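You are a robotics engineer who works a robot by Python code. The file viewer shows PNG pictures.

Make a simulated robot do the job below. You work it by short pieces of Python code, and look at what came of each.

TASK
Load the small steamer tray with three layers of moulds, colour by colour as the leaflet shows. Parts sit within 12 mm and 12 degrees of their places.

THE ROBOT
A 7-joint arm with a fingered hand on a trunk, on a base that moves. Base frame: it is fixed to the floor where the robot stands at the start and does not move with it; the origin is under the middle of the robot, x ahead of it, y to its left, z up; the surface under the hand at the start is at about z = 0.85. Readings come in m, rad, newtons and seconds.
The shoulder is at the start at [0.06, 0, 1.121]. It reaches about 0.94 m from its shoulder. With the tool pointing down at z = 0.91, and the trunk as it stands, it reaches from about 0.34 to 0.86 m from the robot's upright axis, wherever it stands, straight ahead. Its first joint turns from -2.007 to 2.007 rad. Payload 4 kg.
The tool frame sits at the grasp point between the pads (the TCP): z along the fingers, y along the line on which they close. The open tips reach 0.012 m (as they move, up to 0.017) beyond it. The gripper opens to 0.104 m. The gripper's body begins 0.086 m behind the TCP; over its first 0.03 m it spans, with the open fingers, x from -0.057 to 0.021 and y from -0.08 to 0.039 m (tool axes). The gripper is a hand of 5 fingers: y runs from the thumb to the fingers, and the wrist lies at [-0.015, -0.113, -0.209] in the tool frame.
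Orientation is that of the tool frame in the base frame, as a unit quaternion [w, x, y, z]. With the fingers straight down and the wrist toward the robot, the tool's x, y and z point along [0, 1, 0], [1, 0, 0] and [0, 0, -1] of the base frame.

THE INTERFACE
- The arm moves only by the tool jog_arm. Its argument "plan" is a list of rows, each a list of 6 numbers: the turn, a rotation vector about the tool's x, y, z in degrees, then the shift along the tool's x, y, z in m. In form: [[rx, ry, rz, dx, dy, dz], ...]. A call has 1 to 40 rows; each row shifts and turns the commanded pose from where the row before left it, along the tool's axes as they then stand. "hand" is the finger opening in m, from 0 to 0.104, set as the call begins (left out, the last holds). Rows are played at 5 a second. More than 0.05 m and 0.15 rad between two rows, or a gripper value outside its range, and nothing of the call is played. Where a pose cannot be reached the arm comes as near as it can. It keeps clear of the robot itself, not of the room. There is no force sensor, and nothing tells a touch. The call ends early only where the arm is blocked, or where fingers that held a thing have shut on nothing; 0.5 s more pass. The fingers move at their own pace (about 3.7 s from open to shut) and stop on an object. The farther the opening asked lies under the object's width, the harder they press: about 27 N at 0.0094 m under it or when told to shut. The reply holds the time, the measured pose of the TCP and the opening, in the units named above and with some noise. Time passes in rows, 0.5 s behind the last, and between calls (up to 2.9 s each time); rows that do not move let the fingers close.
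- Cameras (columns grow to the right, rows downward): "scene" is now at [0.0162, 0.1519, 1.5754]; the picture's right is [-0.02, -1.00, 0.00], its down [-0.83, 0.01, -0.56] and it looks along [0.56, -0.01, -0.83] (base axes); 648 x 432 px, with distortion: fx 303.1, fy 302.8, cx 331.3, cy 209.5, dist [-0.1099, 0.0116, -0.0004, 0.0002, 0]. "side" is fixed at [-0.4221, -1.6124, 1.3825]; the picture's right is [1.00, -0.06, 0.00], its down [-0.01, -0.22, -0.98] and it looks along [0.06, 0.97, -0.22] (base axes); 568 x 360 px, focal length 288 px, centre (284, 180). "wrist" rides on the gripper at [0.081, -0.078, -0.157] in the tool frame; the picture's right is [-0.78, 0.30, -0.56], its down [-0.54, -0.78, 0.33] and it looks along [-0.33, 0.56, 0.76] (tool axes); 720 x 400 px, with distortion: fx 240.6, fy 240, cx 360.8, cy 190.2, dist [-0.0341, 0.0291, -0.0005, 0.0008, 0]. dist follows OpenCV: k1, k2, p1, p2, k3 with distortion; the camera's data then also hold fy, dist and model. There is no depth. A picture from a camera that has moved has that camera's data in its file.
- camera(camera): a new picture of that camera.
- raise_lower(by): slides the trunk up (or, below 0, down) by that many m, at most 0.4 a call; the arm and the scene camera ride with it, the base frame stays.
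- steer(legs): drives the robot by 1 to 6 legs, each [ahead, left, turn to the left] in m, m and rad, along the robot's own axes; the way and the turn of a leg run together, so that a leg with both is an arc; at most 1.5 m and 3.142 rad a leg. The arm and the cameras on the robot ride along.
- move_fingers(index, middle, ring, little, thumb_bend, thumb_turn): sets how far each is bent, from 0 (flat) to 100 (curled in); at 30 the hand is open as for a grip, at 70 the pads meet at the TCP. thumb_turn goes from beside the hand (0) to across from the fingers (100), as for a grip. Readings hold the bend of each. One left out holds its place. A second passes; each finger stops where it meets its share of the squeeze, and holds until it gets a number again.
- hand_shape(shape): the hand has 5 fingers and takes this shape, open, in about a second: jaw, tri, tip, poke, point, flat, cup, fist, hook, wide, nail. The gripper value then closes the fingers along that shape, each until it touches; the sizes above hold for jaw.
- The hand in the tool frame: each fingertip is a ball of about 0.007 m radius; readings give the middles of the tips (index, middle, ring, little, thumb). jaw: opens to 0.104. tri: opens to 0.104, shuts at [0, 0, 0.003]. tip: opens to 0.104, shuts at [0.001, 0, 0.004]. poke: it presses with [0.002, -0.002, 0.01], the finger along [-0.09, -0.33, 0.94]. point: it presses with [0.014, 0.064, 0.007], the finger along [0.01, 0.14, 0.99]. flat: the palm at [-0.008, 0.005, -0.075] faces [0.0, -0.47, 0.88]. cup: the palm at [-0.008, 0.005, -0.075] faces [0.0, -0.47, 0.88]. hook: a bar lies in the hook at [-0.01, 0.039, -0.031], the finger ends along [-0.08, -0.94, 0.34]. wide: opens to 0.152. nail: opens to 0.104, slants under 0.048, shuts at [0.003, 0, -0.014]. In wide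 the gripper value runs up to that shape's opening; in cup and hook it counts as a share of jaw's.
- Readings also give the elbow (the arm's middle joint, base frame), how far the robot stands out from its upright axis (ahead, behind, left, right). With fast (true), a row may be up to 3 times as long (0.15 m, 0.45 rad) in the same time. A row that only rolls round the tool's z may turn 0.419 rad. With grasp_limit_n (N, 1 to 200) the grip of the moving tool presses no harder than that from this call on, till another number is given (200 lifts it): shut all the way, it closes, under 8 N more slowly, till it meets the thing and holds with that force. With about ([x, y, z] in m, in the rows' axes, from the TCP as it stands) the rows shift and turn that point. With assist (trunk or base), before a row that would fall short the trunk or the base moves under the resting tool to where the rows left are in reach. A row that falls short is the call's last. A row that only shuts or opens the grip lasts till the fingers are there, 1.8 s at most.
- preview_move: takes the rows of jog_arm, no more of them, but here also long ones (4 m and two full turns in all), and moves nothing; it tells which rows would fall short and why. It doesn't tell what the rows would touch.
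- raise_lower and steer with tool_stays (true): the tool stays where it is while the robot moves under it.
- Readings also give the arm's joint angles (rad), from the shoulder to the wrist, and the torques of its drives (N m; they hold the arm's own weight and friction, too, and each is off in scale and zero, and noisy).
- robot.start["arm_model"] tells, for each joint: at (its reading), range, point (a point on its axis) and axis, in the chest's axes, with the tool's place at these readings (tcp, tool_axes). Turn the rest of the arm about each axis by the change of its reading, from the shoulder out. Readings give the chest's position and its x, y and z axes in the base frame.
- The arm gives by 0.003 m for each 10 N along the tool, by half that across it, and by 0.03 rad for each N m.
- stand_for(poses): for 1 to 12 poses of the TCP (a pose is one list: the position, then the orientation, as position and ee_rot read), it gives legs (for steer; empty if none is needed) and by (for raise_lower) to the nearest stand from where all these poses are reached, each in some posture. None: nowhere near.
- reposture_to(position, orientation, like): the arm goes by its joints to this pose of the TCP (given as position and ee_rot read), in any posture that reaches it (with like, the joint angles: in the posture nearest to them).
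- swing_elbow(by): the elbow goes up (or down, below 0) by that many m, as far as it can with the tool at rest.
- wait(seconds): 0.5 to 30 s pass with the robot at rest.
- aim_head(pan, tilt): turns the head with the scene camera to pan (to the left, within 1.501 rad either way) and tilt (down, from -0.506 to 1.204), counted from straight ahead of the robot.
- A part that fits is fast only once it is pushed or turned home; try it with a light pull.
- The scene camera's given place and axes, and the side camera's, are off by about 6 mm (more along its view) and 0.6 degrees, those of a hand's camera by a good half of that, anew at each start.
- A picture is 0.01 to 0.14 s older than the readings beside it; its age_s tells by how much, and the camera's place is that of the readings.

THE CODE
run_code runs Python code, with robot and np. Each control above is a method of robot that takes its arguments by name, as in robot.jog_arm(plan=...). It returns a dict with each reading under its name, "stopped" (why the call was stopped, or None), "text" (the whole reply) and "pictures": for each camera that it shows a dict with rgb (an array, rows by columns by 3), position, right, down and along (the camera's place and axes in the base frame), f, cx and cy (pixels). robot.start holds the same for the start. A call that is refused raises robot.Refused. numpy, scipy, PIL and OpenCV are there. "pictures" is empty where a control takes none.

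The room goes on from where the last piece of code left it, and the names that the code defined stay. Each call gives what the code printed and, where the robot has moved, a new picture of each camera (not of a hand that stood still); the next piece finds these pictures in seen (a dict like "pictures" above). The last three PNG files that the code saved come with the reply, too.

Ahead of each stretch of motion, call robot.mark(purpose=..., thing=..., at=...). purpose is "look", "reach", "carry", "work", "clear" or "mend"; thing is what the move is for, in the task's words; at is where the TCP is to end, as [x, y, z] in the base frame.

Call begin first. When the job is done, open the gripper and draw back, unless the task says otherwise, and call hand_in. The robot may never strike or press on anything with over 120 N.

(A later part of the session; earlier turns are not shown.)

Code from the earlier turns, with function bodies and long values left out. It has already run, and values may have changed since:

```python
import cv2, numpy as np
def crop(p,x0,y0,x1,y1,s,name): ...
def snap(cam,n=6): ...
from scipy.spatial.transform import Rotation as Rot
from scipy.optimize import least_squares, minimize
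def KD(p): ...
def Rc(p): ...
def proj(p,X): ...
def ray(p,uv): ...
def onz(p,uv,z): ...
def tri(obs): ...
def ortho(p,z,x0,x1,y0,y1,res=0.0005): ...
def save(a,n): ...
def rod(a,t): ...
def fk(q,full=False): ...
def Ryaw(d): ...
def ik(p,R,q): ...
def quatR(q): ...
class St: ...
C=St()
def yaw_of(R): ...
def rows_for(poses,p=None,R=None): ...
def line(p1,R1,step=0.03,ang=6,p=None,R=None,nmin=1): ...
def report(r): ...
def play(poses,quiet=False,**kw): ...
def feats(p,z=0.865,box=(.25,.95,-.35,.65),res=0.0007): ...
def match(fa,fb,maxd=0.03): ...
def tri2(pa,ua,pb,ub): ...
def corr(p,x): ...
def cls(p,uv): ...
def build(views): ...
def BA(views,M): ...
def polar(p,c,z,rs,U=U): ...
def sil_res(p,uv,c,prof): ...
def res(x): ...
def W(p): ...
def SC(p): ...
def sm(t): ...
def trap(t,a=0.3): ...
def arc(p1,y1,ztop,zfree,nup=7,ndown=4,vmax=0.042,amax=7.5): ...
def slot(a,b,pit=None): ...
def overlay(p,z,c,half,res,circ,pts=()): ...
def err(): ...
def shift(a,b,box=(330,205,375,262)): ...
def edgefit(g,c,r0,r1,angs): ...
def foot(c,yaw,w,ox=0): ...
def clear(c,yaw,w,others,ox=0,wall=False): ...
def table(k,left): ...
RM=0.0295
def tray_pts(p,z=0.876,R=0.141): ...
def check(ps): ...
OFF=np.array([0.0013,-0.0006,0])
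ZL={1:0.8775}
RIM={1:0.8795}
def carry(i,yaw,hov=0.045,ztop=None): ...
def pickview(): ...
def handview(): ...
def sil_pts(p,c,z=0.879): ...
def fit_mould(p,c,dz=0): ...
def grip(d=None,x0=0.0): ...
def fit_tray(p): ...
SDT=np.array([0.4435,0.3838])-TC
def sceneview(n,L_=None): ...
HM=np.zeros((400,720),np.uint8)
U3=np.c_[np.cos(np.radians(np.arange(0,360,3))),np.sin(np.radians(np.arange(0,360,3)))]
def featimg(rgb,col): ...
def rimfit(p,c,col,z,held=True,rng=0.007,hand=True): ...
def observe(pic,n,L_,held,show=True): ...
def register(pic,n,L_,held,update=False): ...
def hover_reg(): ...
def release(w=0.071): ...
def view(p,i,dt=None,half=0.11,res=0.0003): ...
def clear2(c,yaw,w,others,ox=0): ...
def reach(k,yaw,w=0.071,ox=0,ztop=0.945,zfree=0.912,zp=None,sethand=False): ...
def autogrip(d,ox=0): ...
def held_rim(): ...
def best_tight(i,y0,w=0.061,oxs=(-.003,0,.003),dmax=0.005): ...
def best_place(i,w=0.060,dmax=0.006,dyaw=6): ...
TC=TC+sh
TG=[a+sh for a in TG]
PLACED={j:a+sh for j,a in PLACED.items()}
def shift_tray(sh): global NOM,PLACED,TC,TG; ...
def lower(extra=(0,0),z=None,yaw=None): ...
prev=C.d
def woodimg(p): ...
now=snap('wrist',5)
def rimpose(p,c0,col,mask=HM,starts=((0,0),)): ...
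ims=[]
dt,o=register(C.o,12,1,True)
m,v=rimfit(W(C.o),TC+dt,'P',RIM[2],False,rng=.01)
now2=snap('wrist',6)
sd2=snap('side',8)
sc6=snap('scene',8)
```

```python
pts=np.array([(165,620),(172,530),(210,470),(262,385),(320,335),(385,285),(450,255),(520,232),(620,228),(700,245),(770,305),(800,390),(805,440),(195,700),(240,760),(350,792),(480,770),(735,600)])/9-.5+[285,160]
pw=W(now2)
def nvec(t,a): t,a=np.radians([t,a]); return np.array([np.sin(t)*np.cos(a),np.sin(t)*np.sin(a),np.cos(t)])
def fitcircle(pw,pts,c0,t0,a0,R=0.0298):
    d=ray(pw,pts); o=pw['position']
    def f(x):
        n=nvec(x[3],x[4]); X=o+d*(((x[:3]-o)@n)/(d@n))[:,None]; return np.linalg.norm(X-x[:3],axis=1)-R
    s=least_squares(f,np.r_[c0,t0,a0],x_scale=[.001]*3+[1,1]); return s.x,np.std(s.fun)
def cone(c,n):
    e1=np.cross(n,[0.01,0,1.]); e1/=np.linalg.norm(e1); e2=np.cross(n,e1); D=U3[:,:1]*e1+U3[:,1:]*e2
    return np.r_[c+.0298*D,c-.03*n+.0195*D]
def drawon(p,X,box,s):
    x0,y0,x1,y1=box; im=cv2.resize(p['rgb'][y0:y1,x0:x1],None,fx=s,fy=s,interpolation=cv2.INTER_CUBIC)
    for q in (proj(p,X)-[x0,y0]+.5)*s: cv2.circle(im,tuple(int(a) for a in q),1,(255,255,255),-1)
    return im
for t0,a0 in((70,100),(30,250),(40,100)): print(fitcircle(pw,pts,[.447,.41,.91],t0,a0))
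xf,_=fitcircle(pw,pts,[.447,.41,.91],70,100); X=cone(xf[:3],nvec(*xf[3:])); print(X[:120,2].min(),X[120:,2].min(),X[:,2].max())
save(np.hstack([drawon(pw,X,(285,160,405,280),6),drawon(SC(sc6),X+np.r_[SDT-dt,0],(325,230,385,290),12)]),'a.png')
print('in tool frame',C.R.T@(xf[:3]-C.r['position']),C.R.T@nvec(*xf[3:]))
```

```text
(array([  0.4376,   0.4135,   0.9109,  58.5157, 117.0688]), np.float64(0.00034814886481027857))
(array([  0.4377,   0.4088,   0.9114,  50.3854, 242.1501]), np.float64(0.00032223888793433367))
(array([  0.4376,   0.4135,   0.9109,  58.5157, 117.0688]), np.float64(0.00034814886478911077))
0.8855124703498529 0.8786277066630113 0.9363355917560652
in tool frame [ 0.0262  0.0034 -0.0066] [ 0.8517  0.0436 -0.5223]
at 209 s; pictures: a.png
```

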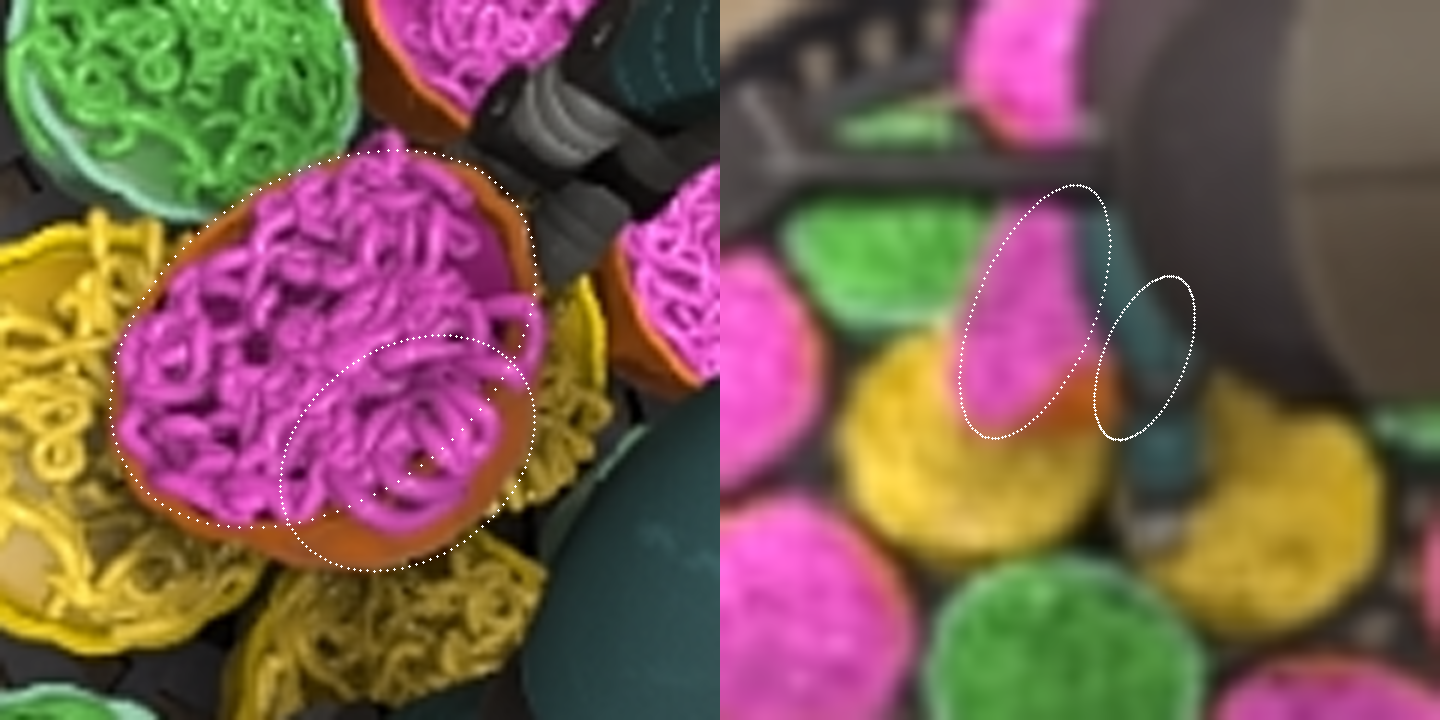

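```python
n=nvec(*xf[3:]); zt=-nvec(56,xf[4]); yt=np.array([np.cos(np.radians(xf[4]-90)),np.sin(np.radians(xf[4]-90)),0]); Rt=np.c_[np.cross(yt,zt),yt,zt]
pt=xf[:3]-0.0015*n+OFF
ps=line(pt,Rt,step=0.01,ang=6); print(len(ps),pt)
print(robot.preview_move(plan=rows_for(ps))['text'])
for f in (0.3,0.6,1.0):
    p_,R_=ps[int(f*len(ps))-1]; print('cam',p_+R_@[.081,-.078,-.157],'wrist',p_+R_@[-.015,-.113,-.209],'hand edge',p_+R_@[.024,.05,-.03],p_+R_@[.016,.045,.011])
q=np.array(C.r['joint angles'])
for p_,R_ in ps: q,e=ik(p_,R_,q)
print(q,e,fk(q,True)[2][[3,5]])
```

```text
14 [0.4395 0.4118 0.9101]
every row is in reach
fingertips at the last pose, as now bent (base frame): [[0.476, 0.433, 0.9], [0.481, 0.424, 0.915], [0.418, 0.437, 0.961], [0.418, 0.437, 0.975], [0.401, 0.39, 0.908]]
cam [0.324  0.4538 1.042 ] wrist [0.3343 0.3647 1.1135] hand edge [0.4757 0.4442 0.9296] [0.4793 0.4272 0.8912]
cam [0.302  0.5016 0.9946] wrist [0.296  0.44   1.0911] hand edge [0.47   0.4583 0.9193] [0.4793 0.4301 0.8895]
cam [0.2902 0.5325 0.9308] wrist [0.2639 0.5072 1.0394] hand edge [0.4666 0.4686 0.907 ] [0.4797 0.4321 0.8907]
[-1.1223  1.064   0.1099  1.3195  1.8084 -1.2854 -1.9903] 1.0883011102724245e-06 [[0.1928 0.2751 1.2918]
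 [0.2634 0.5072 1.0395]]
at 209 s; pictures: scene, wrist, side
```

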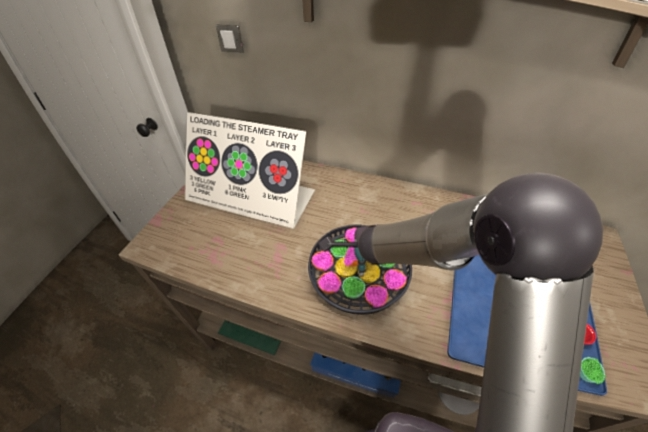

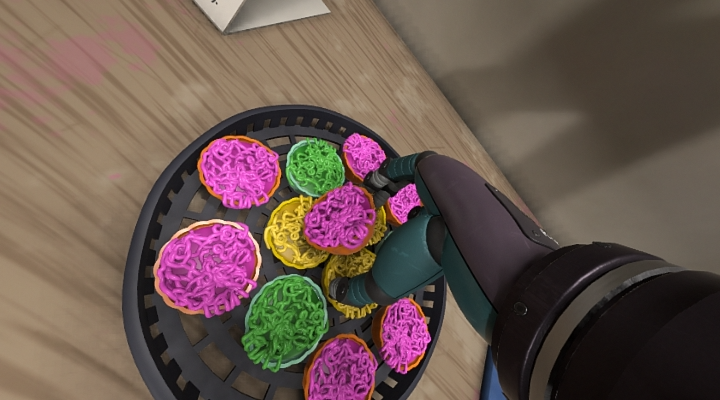

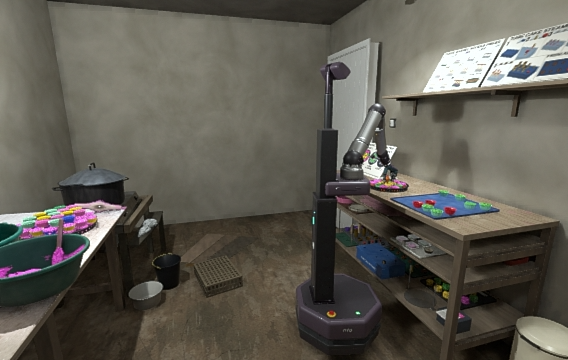

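```python
ps=[(p_+[0,0,0.004*np.sin(np.pi*(k+1)/len(ps))],R_) for k,(p_,R_) in enumerate(ps)]
robot.mark(purpose='mend',thing='tipped pink mould',at=[float(x) for x in pt])
r=play(ps,hand=0.082); print(r['joint angles'])
C.pre=snap('wrist',5); pw2=W(C.pre); Rm=quatR(r['ee_rot'])
Xh=cone(np.array(r['position'])-.002*Rm[:,2],-Rm[:,2])
save(np.hstack([drawon(pw2,X,(300,170,420,300),6),drawon(pw2,Xh,(300,170,420,300),6)]),'a.png')
```

```text
t 212.5 stop None pos [0.4382, 0.4109, 0.9094] err mm [-1.3 -0.9 -0.7] rot err [-0.1   0.11  0.01] yaw 27.1 w 0.0838 bend [38.0, 39.0, 95.0, 96.0, 37.0, 99.0]
[-1.117, 1.049, 0.115, 1.339, 1.805, -1.286, -1.984]
at 212 s; pictures: scene, wrist, side, a.png
```

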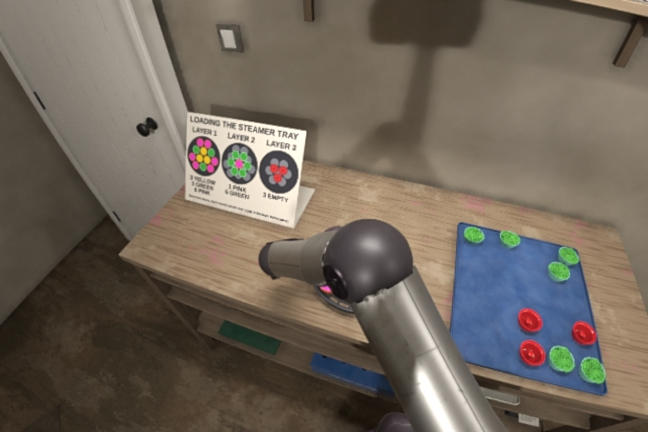

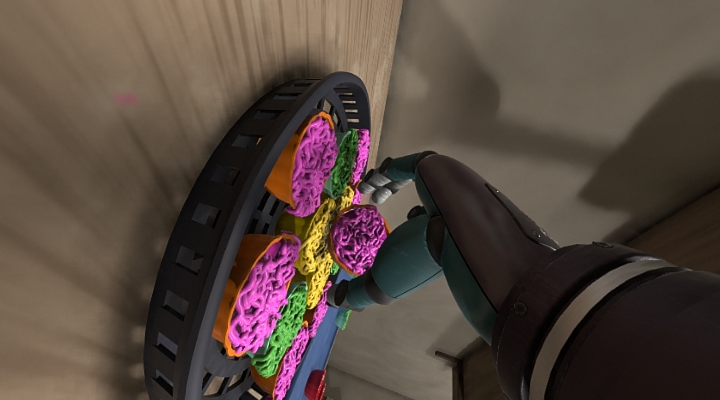

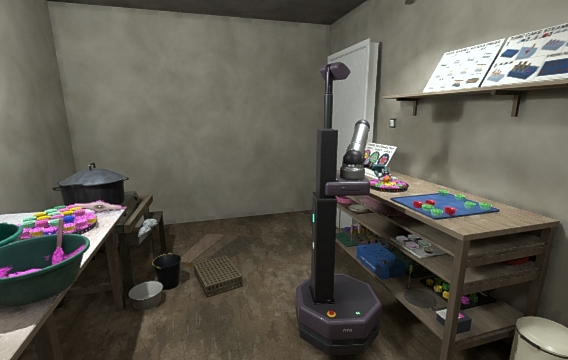

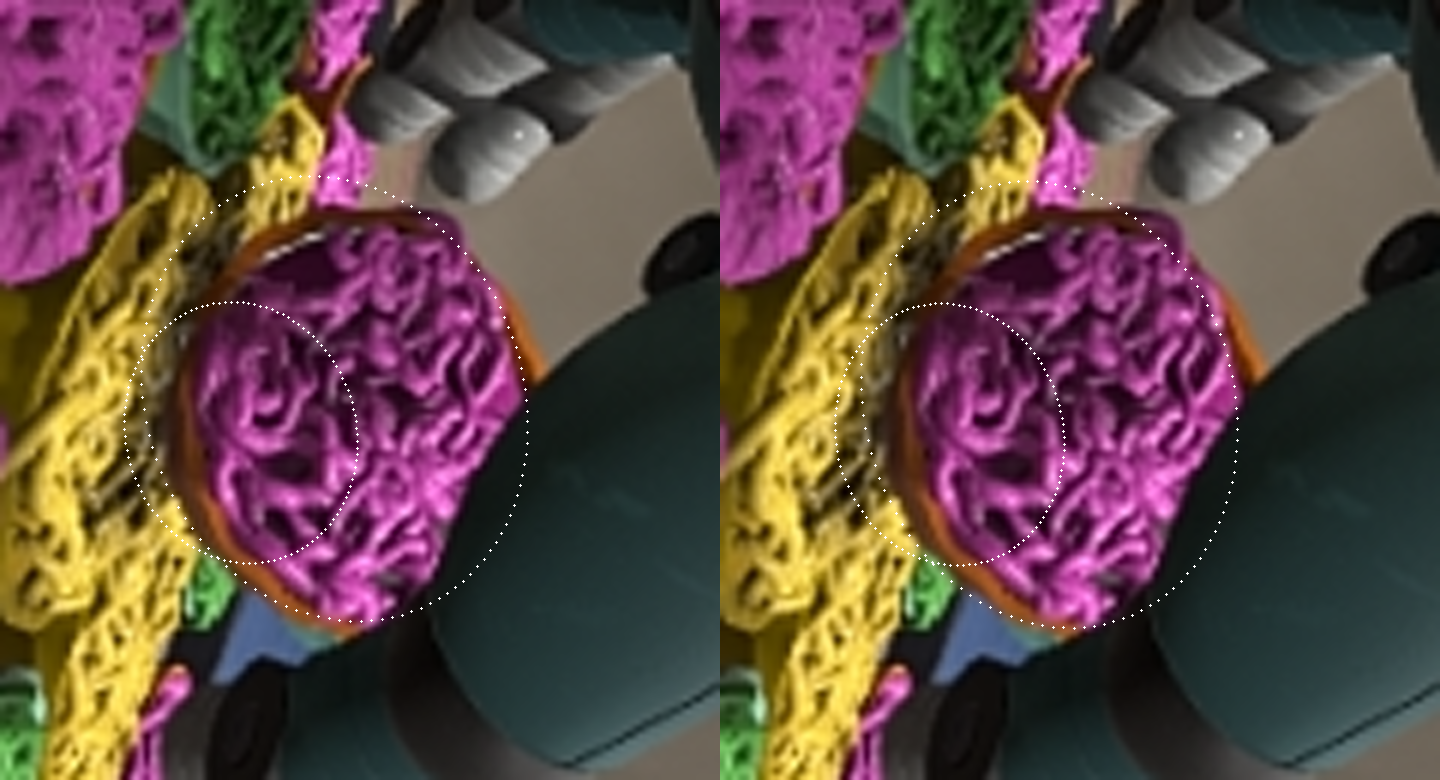

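```python
pts2=np.array([(183,390),(193,320),(225,270),(265,232),(320,212),(380,208),(430,213),(500,280),(530,330),(545,375),(193,470),(213,525),(255,580),(305,620),(340,636)])/6-.5+[300,170]
x2,sd_=fitcircle(pw2,pts2,xf[:3],58,117); print('view 2 only',x2,sd_,Rm.T@(x2[:3]-r['position'])*1e3,Rm.T@nvec(*x2[3:]))
for a,b in(((265,545),(272,395)),((580,205),(450,225))):
    print(tri([(pw,np.array(a)/9-.5+[285,160]),(pw2,np.array(b)/6-.5+[300,170])]))
def f(x):
    n=nvec(x[3],x[4]); o_=[]
    for p_,u in((pw,pts[:15]),(pw2,pts2)):
        d_=ray(p_,u); o=p_['position']; X_=o+d_*(((x[:3]-o)@n)/(d_@n))[:,None]; o_.append(np.linalg.norm(X_-x[:3],axis=1)-x[5])
    return np.concatenate(o_)
s=least_squares(f,np.r_[xf,.0298],x_scale=[.001]*3+[1,1,.001]); xj=s.x; print('joint',xj,np.std(s.fun),Rm.T@(xj[:3]-r['position'])*1e3,Rm.T@nvec(*xj[3:5]))
Xj=cone(xj[:3],nvec(*xj[3:5])); rings=np.concatenate([np.c_[PLACED[j]+dt+.0295*U3,np.full(120,RIM[1])] for j in (1,8,9,5)])
save(np.hstack([drawon(pw,Xj,(285,160,405,290),6),drawon(pw2,Xj,(300,170,420,300),6)]),'a.png')
save(np.ascontiguousarray(np.rot90(drawon(pw2,rings,(210,90,410,380),5))),'b.png')
```

```text
view 2 only [  0.4429   0.4068   0.9152  57.5364 122.4245] 0.00044433767950571694 [-8.097   2.3494  1.5479] [ 0.0242 -0.0799 -0.9965]
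(array([0.4228, 0.4192, 0.9033]), [array([ 0.5, -1.8]), array([-1.1,  1.5])])
(array([0.4585, 0.4294, 0.9172]), [array([ 0. , -0.1]), array([-0.1,  0.1])])
joint [  0.4341   0.4139   0.9167  58.6844 117.5401   0.0287] 0.0004730871447357325 [-3.4852 -2.3149 -7.8297] [ 0.0461 -0.0081 -0.9989]
at 212 s; pictures: a.png, b.png
```

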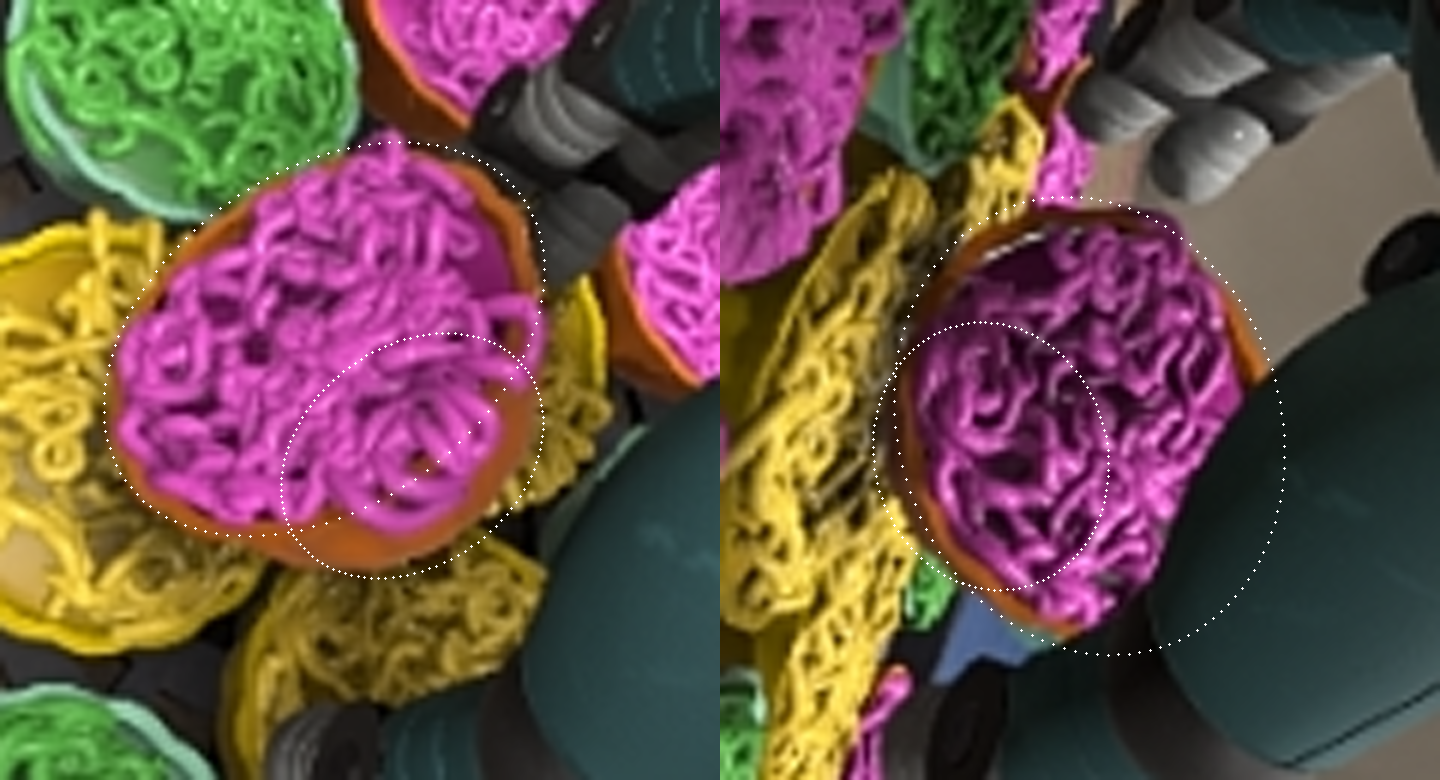

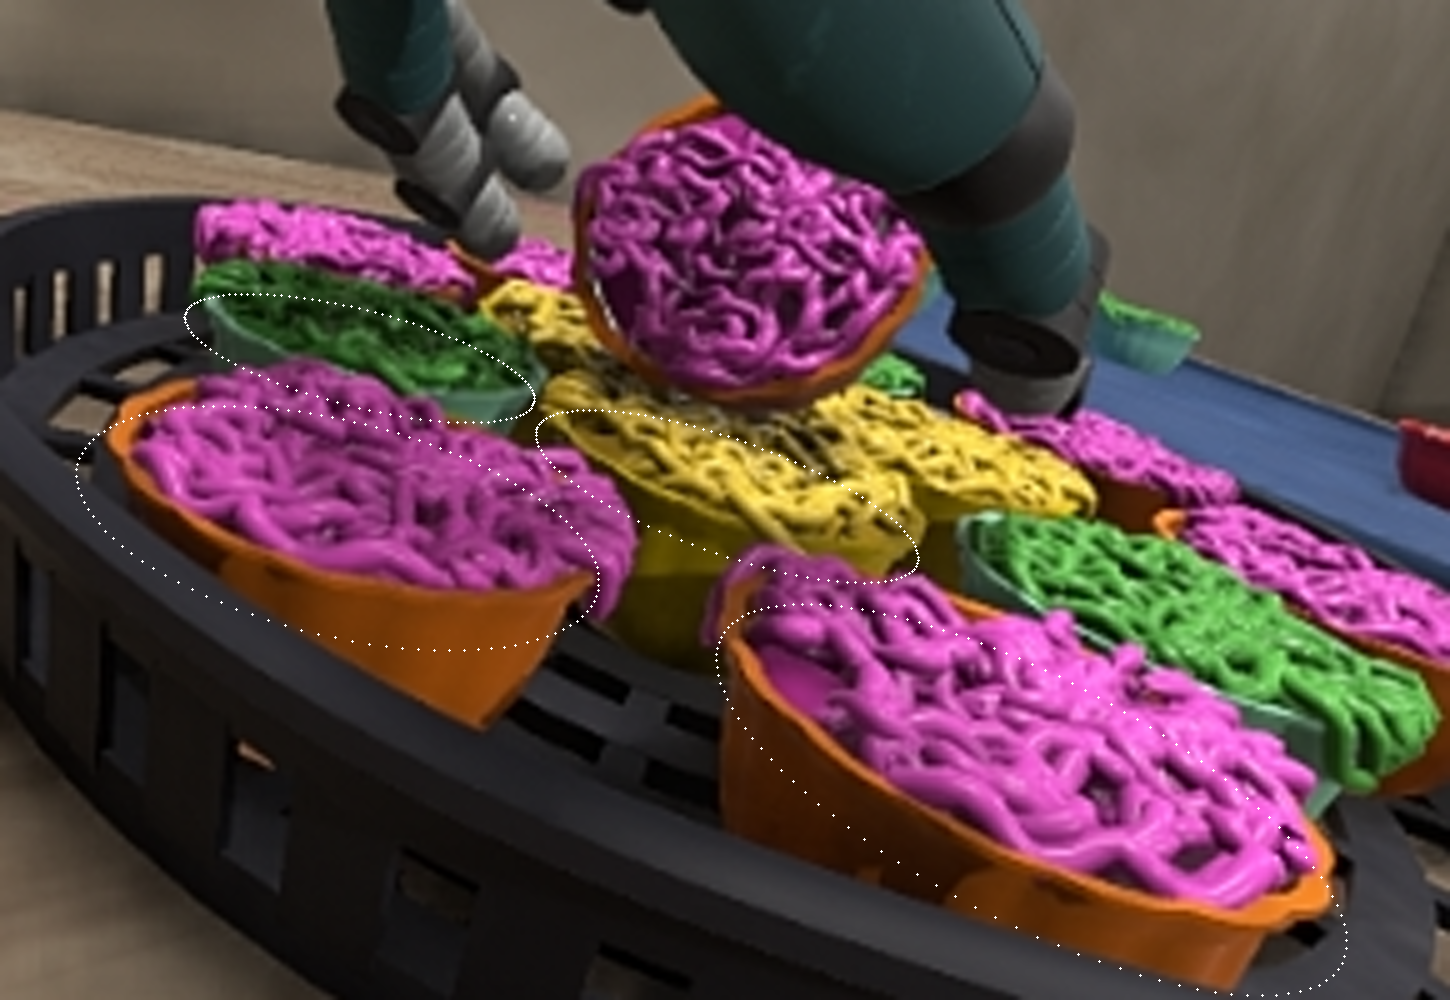

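```python
p1=C.p+C.R@np.array([-0.0042,-0.0003,-0.0015])
r=play([(p1,C.R)]*10,hand=0.0,grasp_limit_n=5); print(r['fingertips'])
C.g=snap('wrist',4); Rm=quatR(r['ee_rot']); Xh=cone(np.array(r['position'])-.002*Rm[:,2],-Rm[:,2])
save(np.hstack([drawon(W(C.g),Xh,(300,170,420,300),6),cv2.resize(prev['rgb'][170:300,300:420],None,fx=6,fy=6,interpolation=cv2.INTER_CUBIC)]),'a.png')
```

```text
t 215.0 stop None pos [0.4399, 0.411, 0.9141] err mm [ 0.1  0.3 -0.4] rot err [-0.1   0.11  0.01] yaw 27.1 w 0.0477 bend [54.0, 55.0, 98.0, 99.0, 51.0, 100.0]
[[0.008, 0.0283, 0.0042], [-0.0084, 0.0267, 0.0028], [-0.0254, -0.007, -0.0603], [-0.0362, -0.0082, -0.0658], [0.0005, -0.0364, 0.0039]]
at 215 s; pictures: scene, wrist, side, a.png
```

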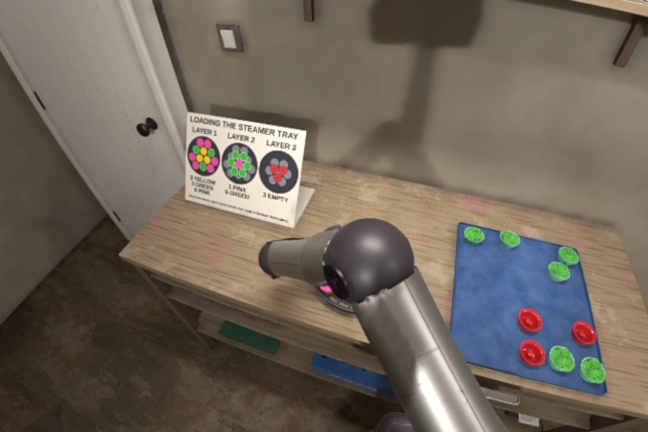

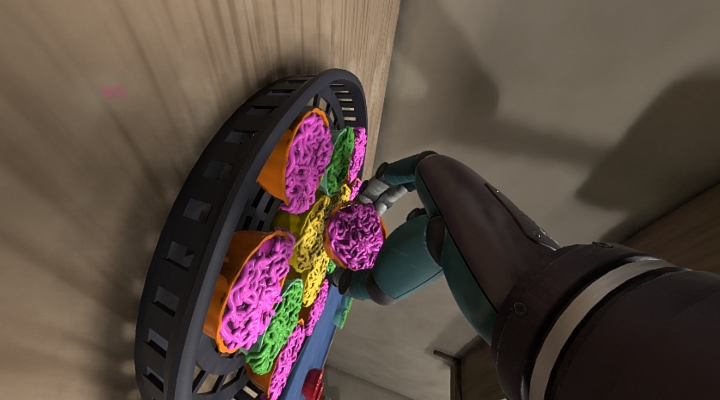

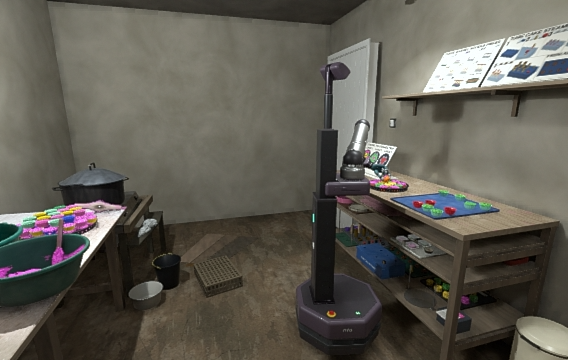

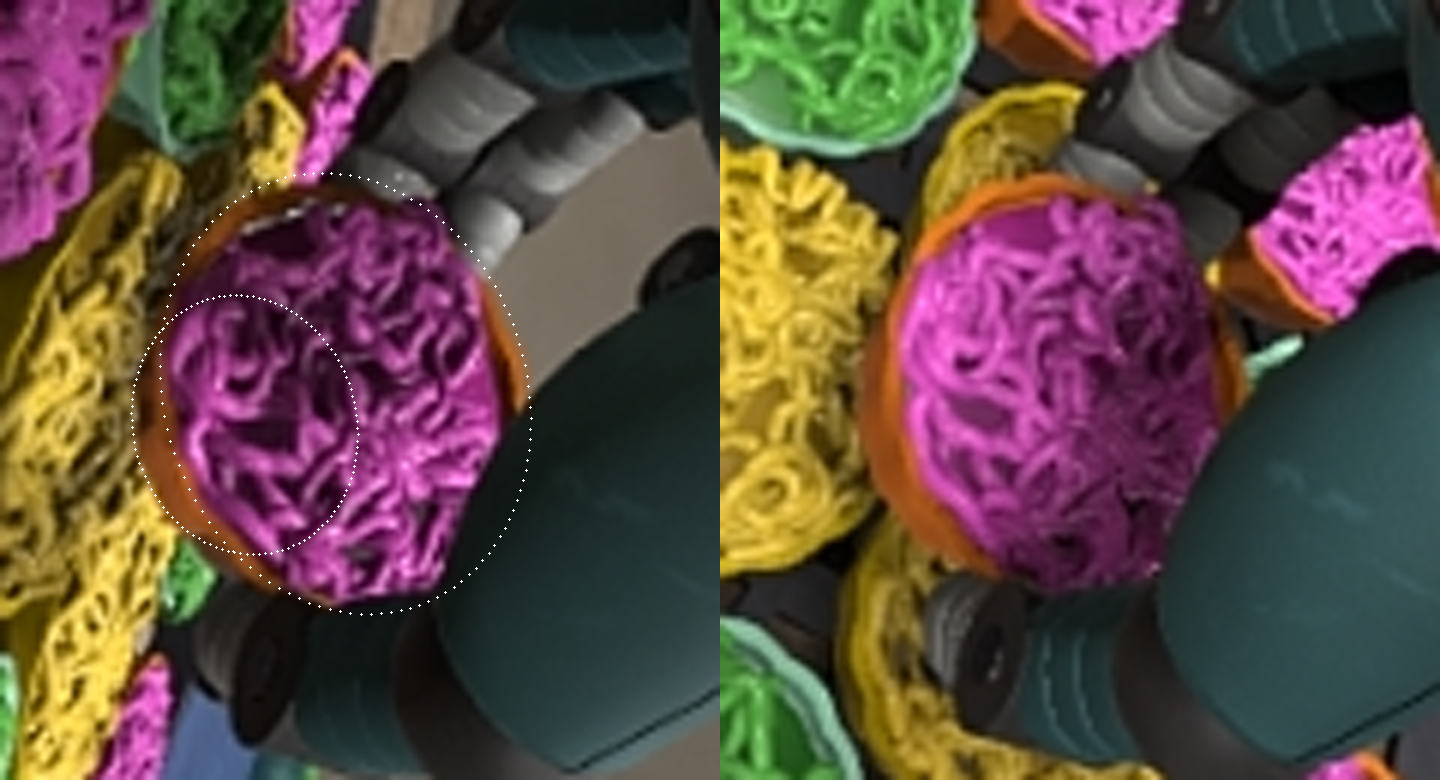

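```python
p0=C.p.copy(); Ra=C.R.copy(); p1=np.r_[TG[12]+[.001,.001],0.942]+OFF
ps=[(p0+[0,0,.004],Ra),(p0+[0,0,.012],Ra)]
seg=line(p1,Ryaw(27),ang=6.5,p=p0+[0,0,.012],R=Ra)
ps+=[(np.r_[p_[:2],p0[2]+.012+(p1[2]-p0[2]-.012)*min(1,(k+1)/3)],R_) for k,(p_,R_) in enumerate(seg)]
check(ps); robot.mark(purpose='mend',thing='tipped pink mould',at=[float(p1[0]),float(p1[1]),0.908])
r=play(ps); print(r['fingertips'],r['joint angles']); C.h=snap('wrist',4); print('slip',shift(C.g,C.h),'vs first grip',shift(prev,C.h))
hover_reg(); held_rim()
def affine(a,b):
    hp=lambda p:(lambda g:g/(cv2.GaussianBlur(g,(0,0),3)+3))(p['rgb'].astype(np.float32).mean(2))
    m=np.zeros((400,720),np.uint8); cv2.circle(m,(356,234),22,1,-1)
    cc,A=cv2.findTransformECC(hp(a)[190:280,315:400],hp(b)[190:280,315:400],np.float32([[1,0,shift(a,b)[0]],[0,1,shift(a,b)[1]]]),cv2.MOTION_AFFINE,(3,200,1e-6),m[190:280,315:400].copy(),3)
    return cc,A[:,:2],np.linalg.svd(A[:,:2])[1]
print(affine(prev,C.h))
save(np.hstack([cv2.resize(p['rgb'][170:300,300:420],None,fx=6,fy=6,interpolation=cv2.INTER_CUBIC) for p in (C.h,prev)]),'a.png')
```

```text
t 218.7 stop None pos [0.4481, 0.3858, 0.9408] err mm [-1.1 -1.9 -1.2] rot err [-0.14  0.22 -0.18] yaw 26.8 w 0.0467 bend [54.0, 55.0, 100.0, 100.0, 50.0, 100.0]
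[[0.0087, 0.0274, 0.0032], [-0.0084, 0.0267, 0.0028], [-0.0246, -0.005, -0.0636], [-0.0356, -0.006, -0.0693], [0.0005, -0.0364, 0.0039]] [-0.635, 0.614, 0.25, 1.798, 1.876, -0.353, -1.677]
slip [-1.2774 -0.1967] vs first grip [-1.9123  1.726 ]
  reg dt [0.2 1.4] resid {1: [-0.6, 0.3, 0.9], 2: [-0.5, -0.2, 0.5], 3: [0.5, -0.1, 1.0], 5: [0.4, 0.3, 1.0], 6: [0.3, 0.5, 0.8], 8: [-0.4, -0.8, 1.0], 9: [0.3, 0.1, 1.0], 10: [0.1, -0.3, 0.8], 11: [0.0, -0.4, 0.7]}
held by rim [ 3.6 -0. ]
(0.8600843711446929, array([[ 1.0265,  0.1   ],
       [-0.1294,  0.9988]], dtype=float32), array([1.0393, 0.999 ], dtype=float32))
at 219 s; pictures: scene, wrist, side, a.png
```

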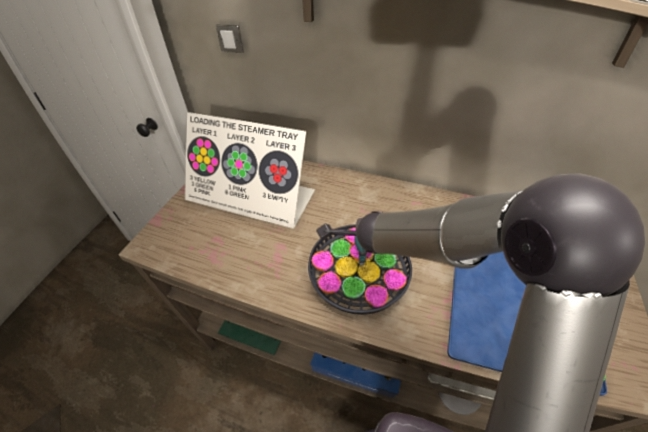

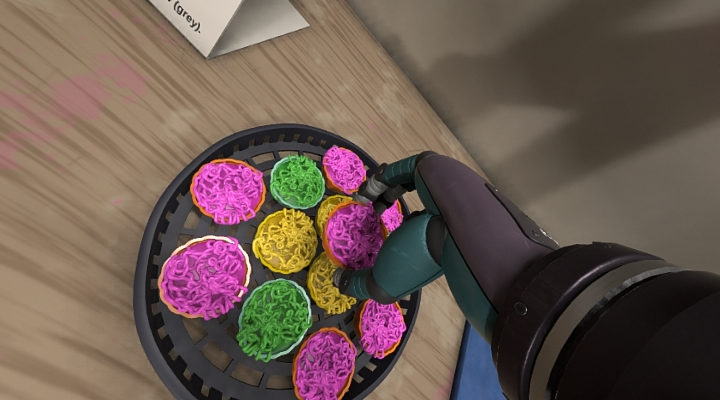

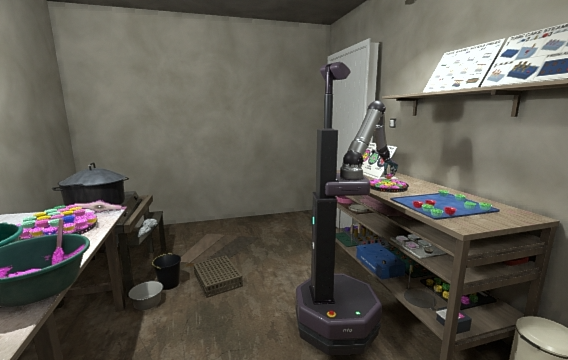

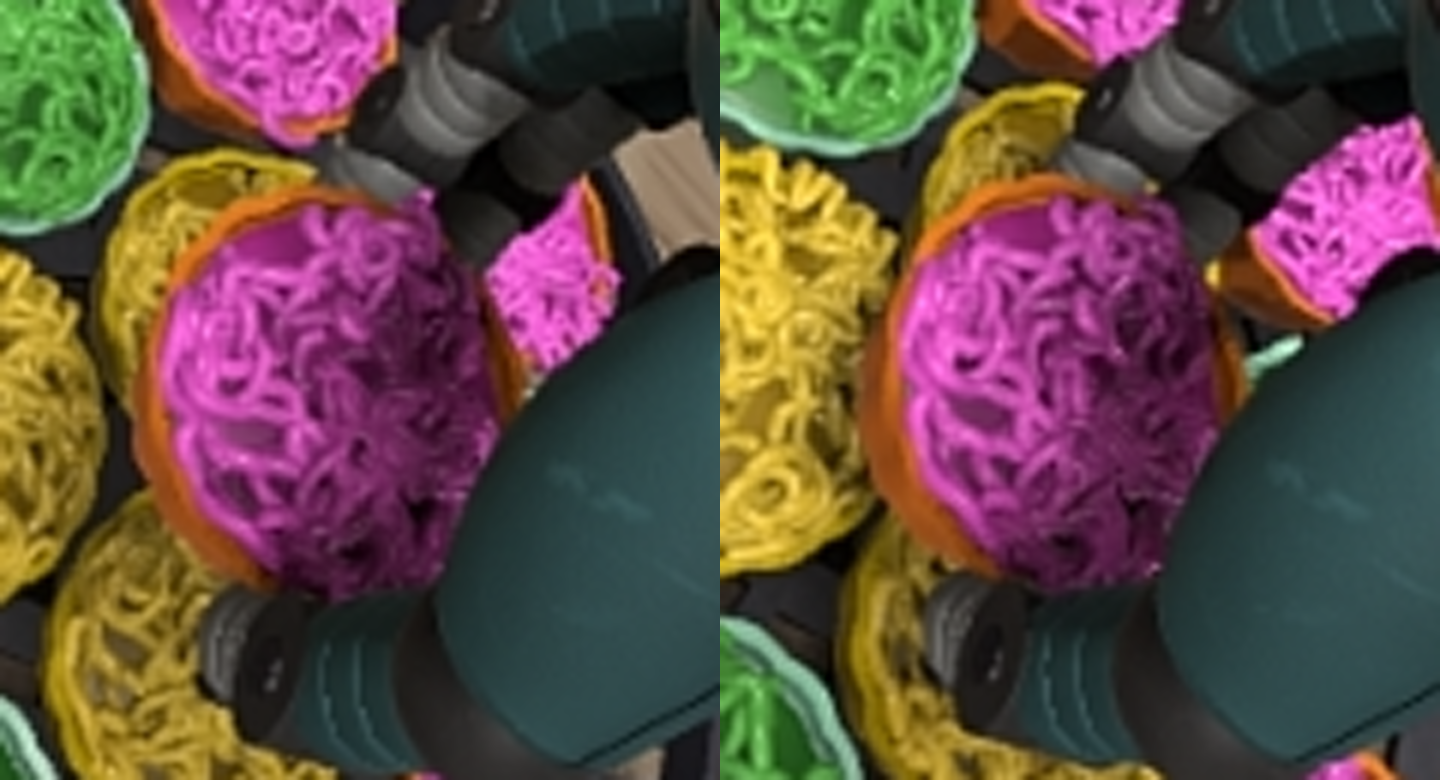

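```python
ZL[2]=0.9072; C.inh=np.array([.0027,-.0007]); C.dt=np.array([0,.0014])
nb=C.R@np.array([.045,-.01,-1]); nb/=np.linalg.norm(nb); rv=np.cross(nb,[0,0,1.])
d=TG[12]+[.0005,.0005]+C.dt-(np.array(C.r['position'][:2])+C.R[:2,:2]@C.inh); print(d)
p0=C.p.copy(); Ra=C.R.copy()
ps=[(np.r_[p0[:2]+d*sm(k/2),p0[2]+(ZL[2]-p0[2])*s],Rot.from_rotvec(rv*sm(k/2)).as_matrix()@Ra) for k,s in zip(range(1,7),(.12,.36,.64,.85,.96,1))]
r=play(ps); C.d=snap('wrist',4); dt,o=register(C.d,12,1,True); C.dl=dt
m=np.array(r['position'][:2])+C.R[:2,:2]@C.inh-dt; PLACED[12]=m
print(shift(C.h,C.d),(m-TG[12])*1e3,r['fingertips'])
save(np.hstack([cv2.resize(p['rgb'][170:300,300:420],None,fx=6,fy=6,interpolation=cv2.INTER_CUBIC) for p in (C.d,prev)]),'a.png')
```

```text
[0.0011 0.0013]
t 220.4 stop None pos [0.45, 0.3892, 0.9072] err mm [-0.3  0.2  0. ] rot err [ 0.12  0.09 -0.19] yaw 26.8 w 0.0467 bend [54.0, 55.0, 100.0, 100.0, 51.0, 100.0]
  reg dt [-0.7  0.6] resid {1: [-0.8, 0.7, 0.7], 2: [-0.3, -0.6, 0.3], 3: [0.2, 0.3, 1.0], 5: [0.2, -0.1, 1.0], 6: [0.0, 0.1, 0.6], 8: [0.5, -0.8, 1.0], 9: [0.5, -0.3, 1.0], 10: [-0.2, 0.5, 0.6], 11: [-0.7, -0.1, 0.8]}
[ 0.4604 -0.0373] [1.9482 3.4244] [[0.0087, 0.0274, 0.0032], [-0.0084, 0.0267, 0.0028], [-0.0246, -0.005, -0.0636], [-0.0356, -0.006, -0.0693], [0.0005, -0.0364, 0.0039]]
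at 220 s; pictures: scene, wrist, side, a.png
```

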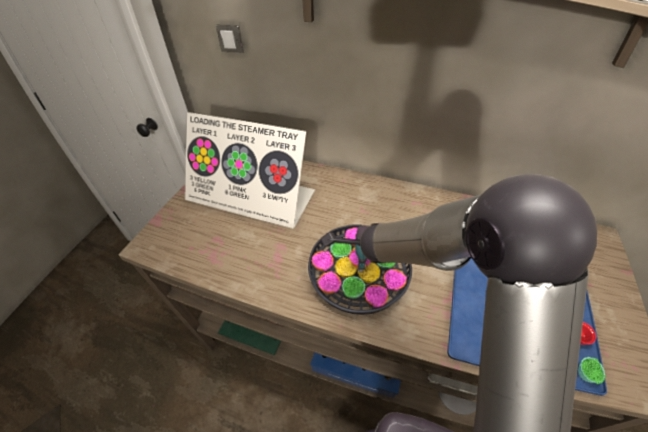

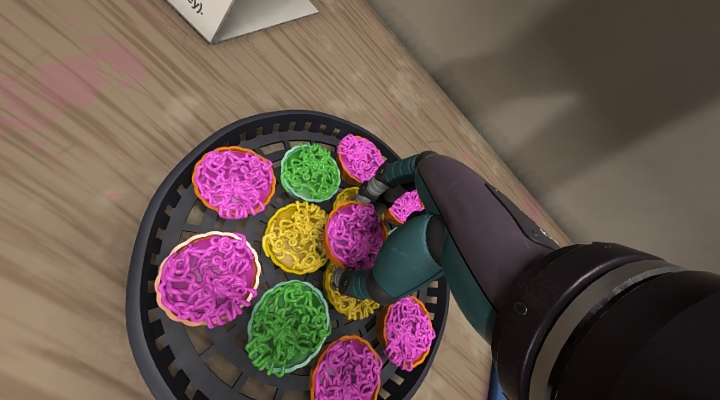

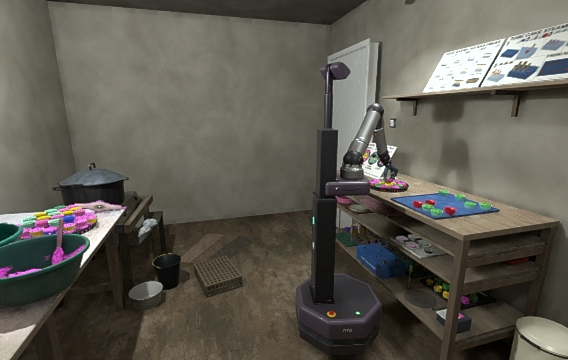

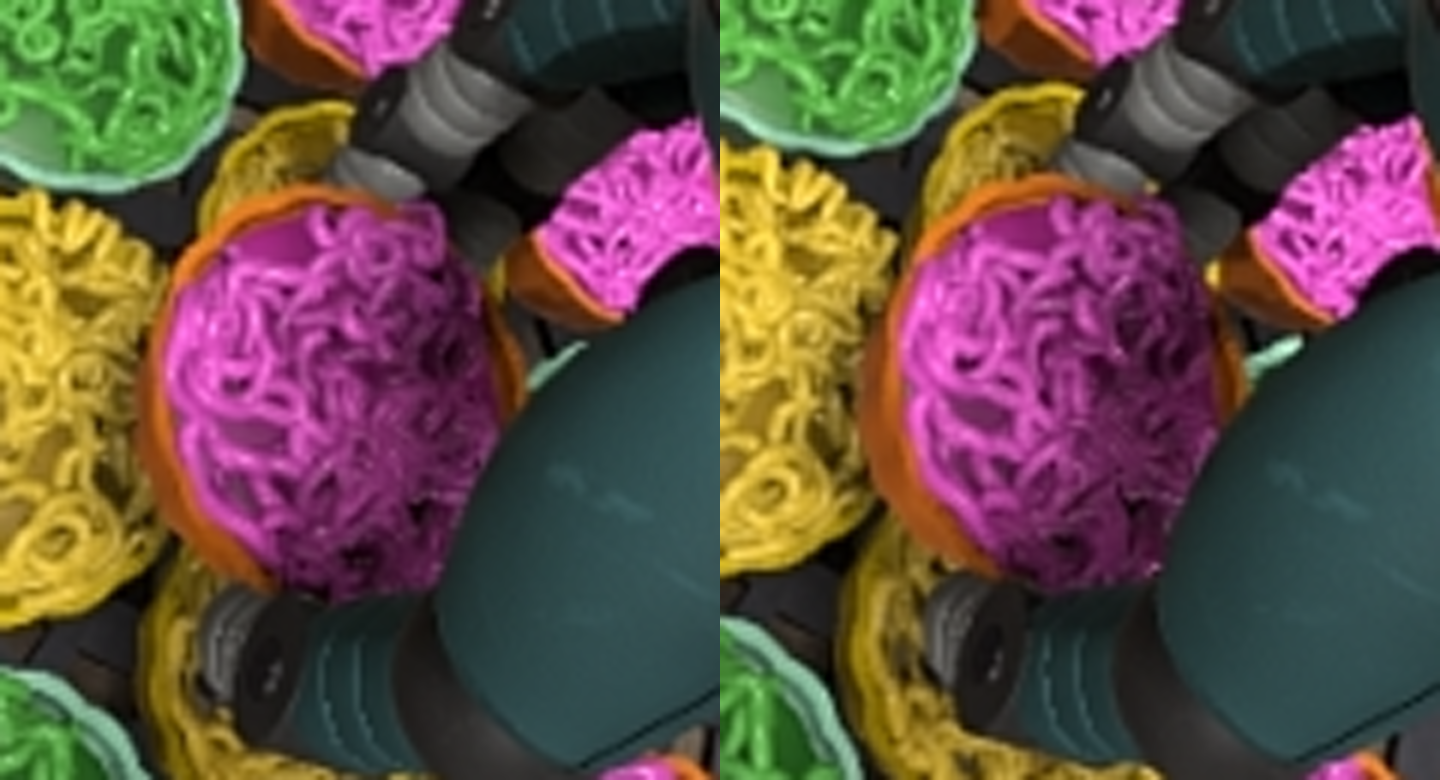

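```python
release(0.072)
dt,o=register(C.o,12,1,True); m,v=rimfit(W(C.o),TC+dt,'P',RIM[2],False,rng=.01); print((m-TC-dt)*1e3,v,affine(C.d,C.o))
save(np.hstack([overlay(W(C.o),RIM[2],TC+dt,.066,.00018,[(m,RM,(255,255,255))]),overlay(W(C.o),RIM[1],TC,.11,.0003,[(PLACED[j]+dt,RM,(255,255,255)) for j in range(12)])]),'a.png')
```

```text
released w 0.0719 [[9.3, 43.3, 4.7], [-9.0, 42.5, 3.7], [-1.0, -44.5, 3.2]] settle px [-0.6608 -0.0683]
  reg dt [0.6 1.5] resid {1: [-0.9, 0.6, 0.7], 2: [-0.4, -0.7, 0.4], 3: [0.2, 0.2, 1.0], 5: [0.5, 0.2, 1.0], 6: [0.7, 0.4, 0.6], 8: [0.0, -0.5, 1.0], 9: [0.4, 0.0, 1.0], 10: [-0.2, -0.4, 0.6], 11: [-0.7, -1.0, 0.8]}
[1.6 1.6] 0.5833333333333334 (0.9194395958101731, array([[ 1.002 , -0.0305],
       [ 0.0097,  1.006 ]], dtype=float32), array([1.0148, 0.9936], dtype=float32))
at 222 s; pictures: scene, wrist, side, a.png
```

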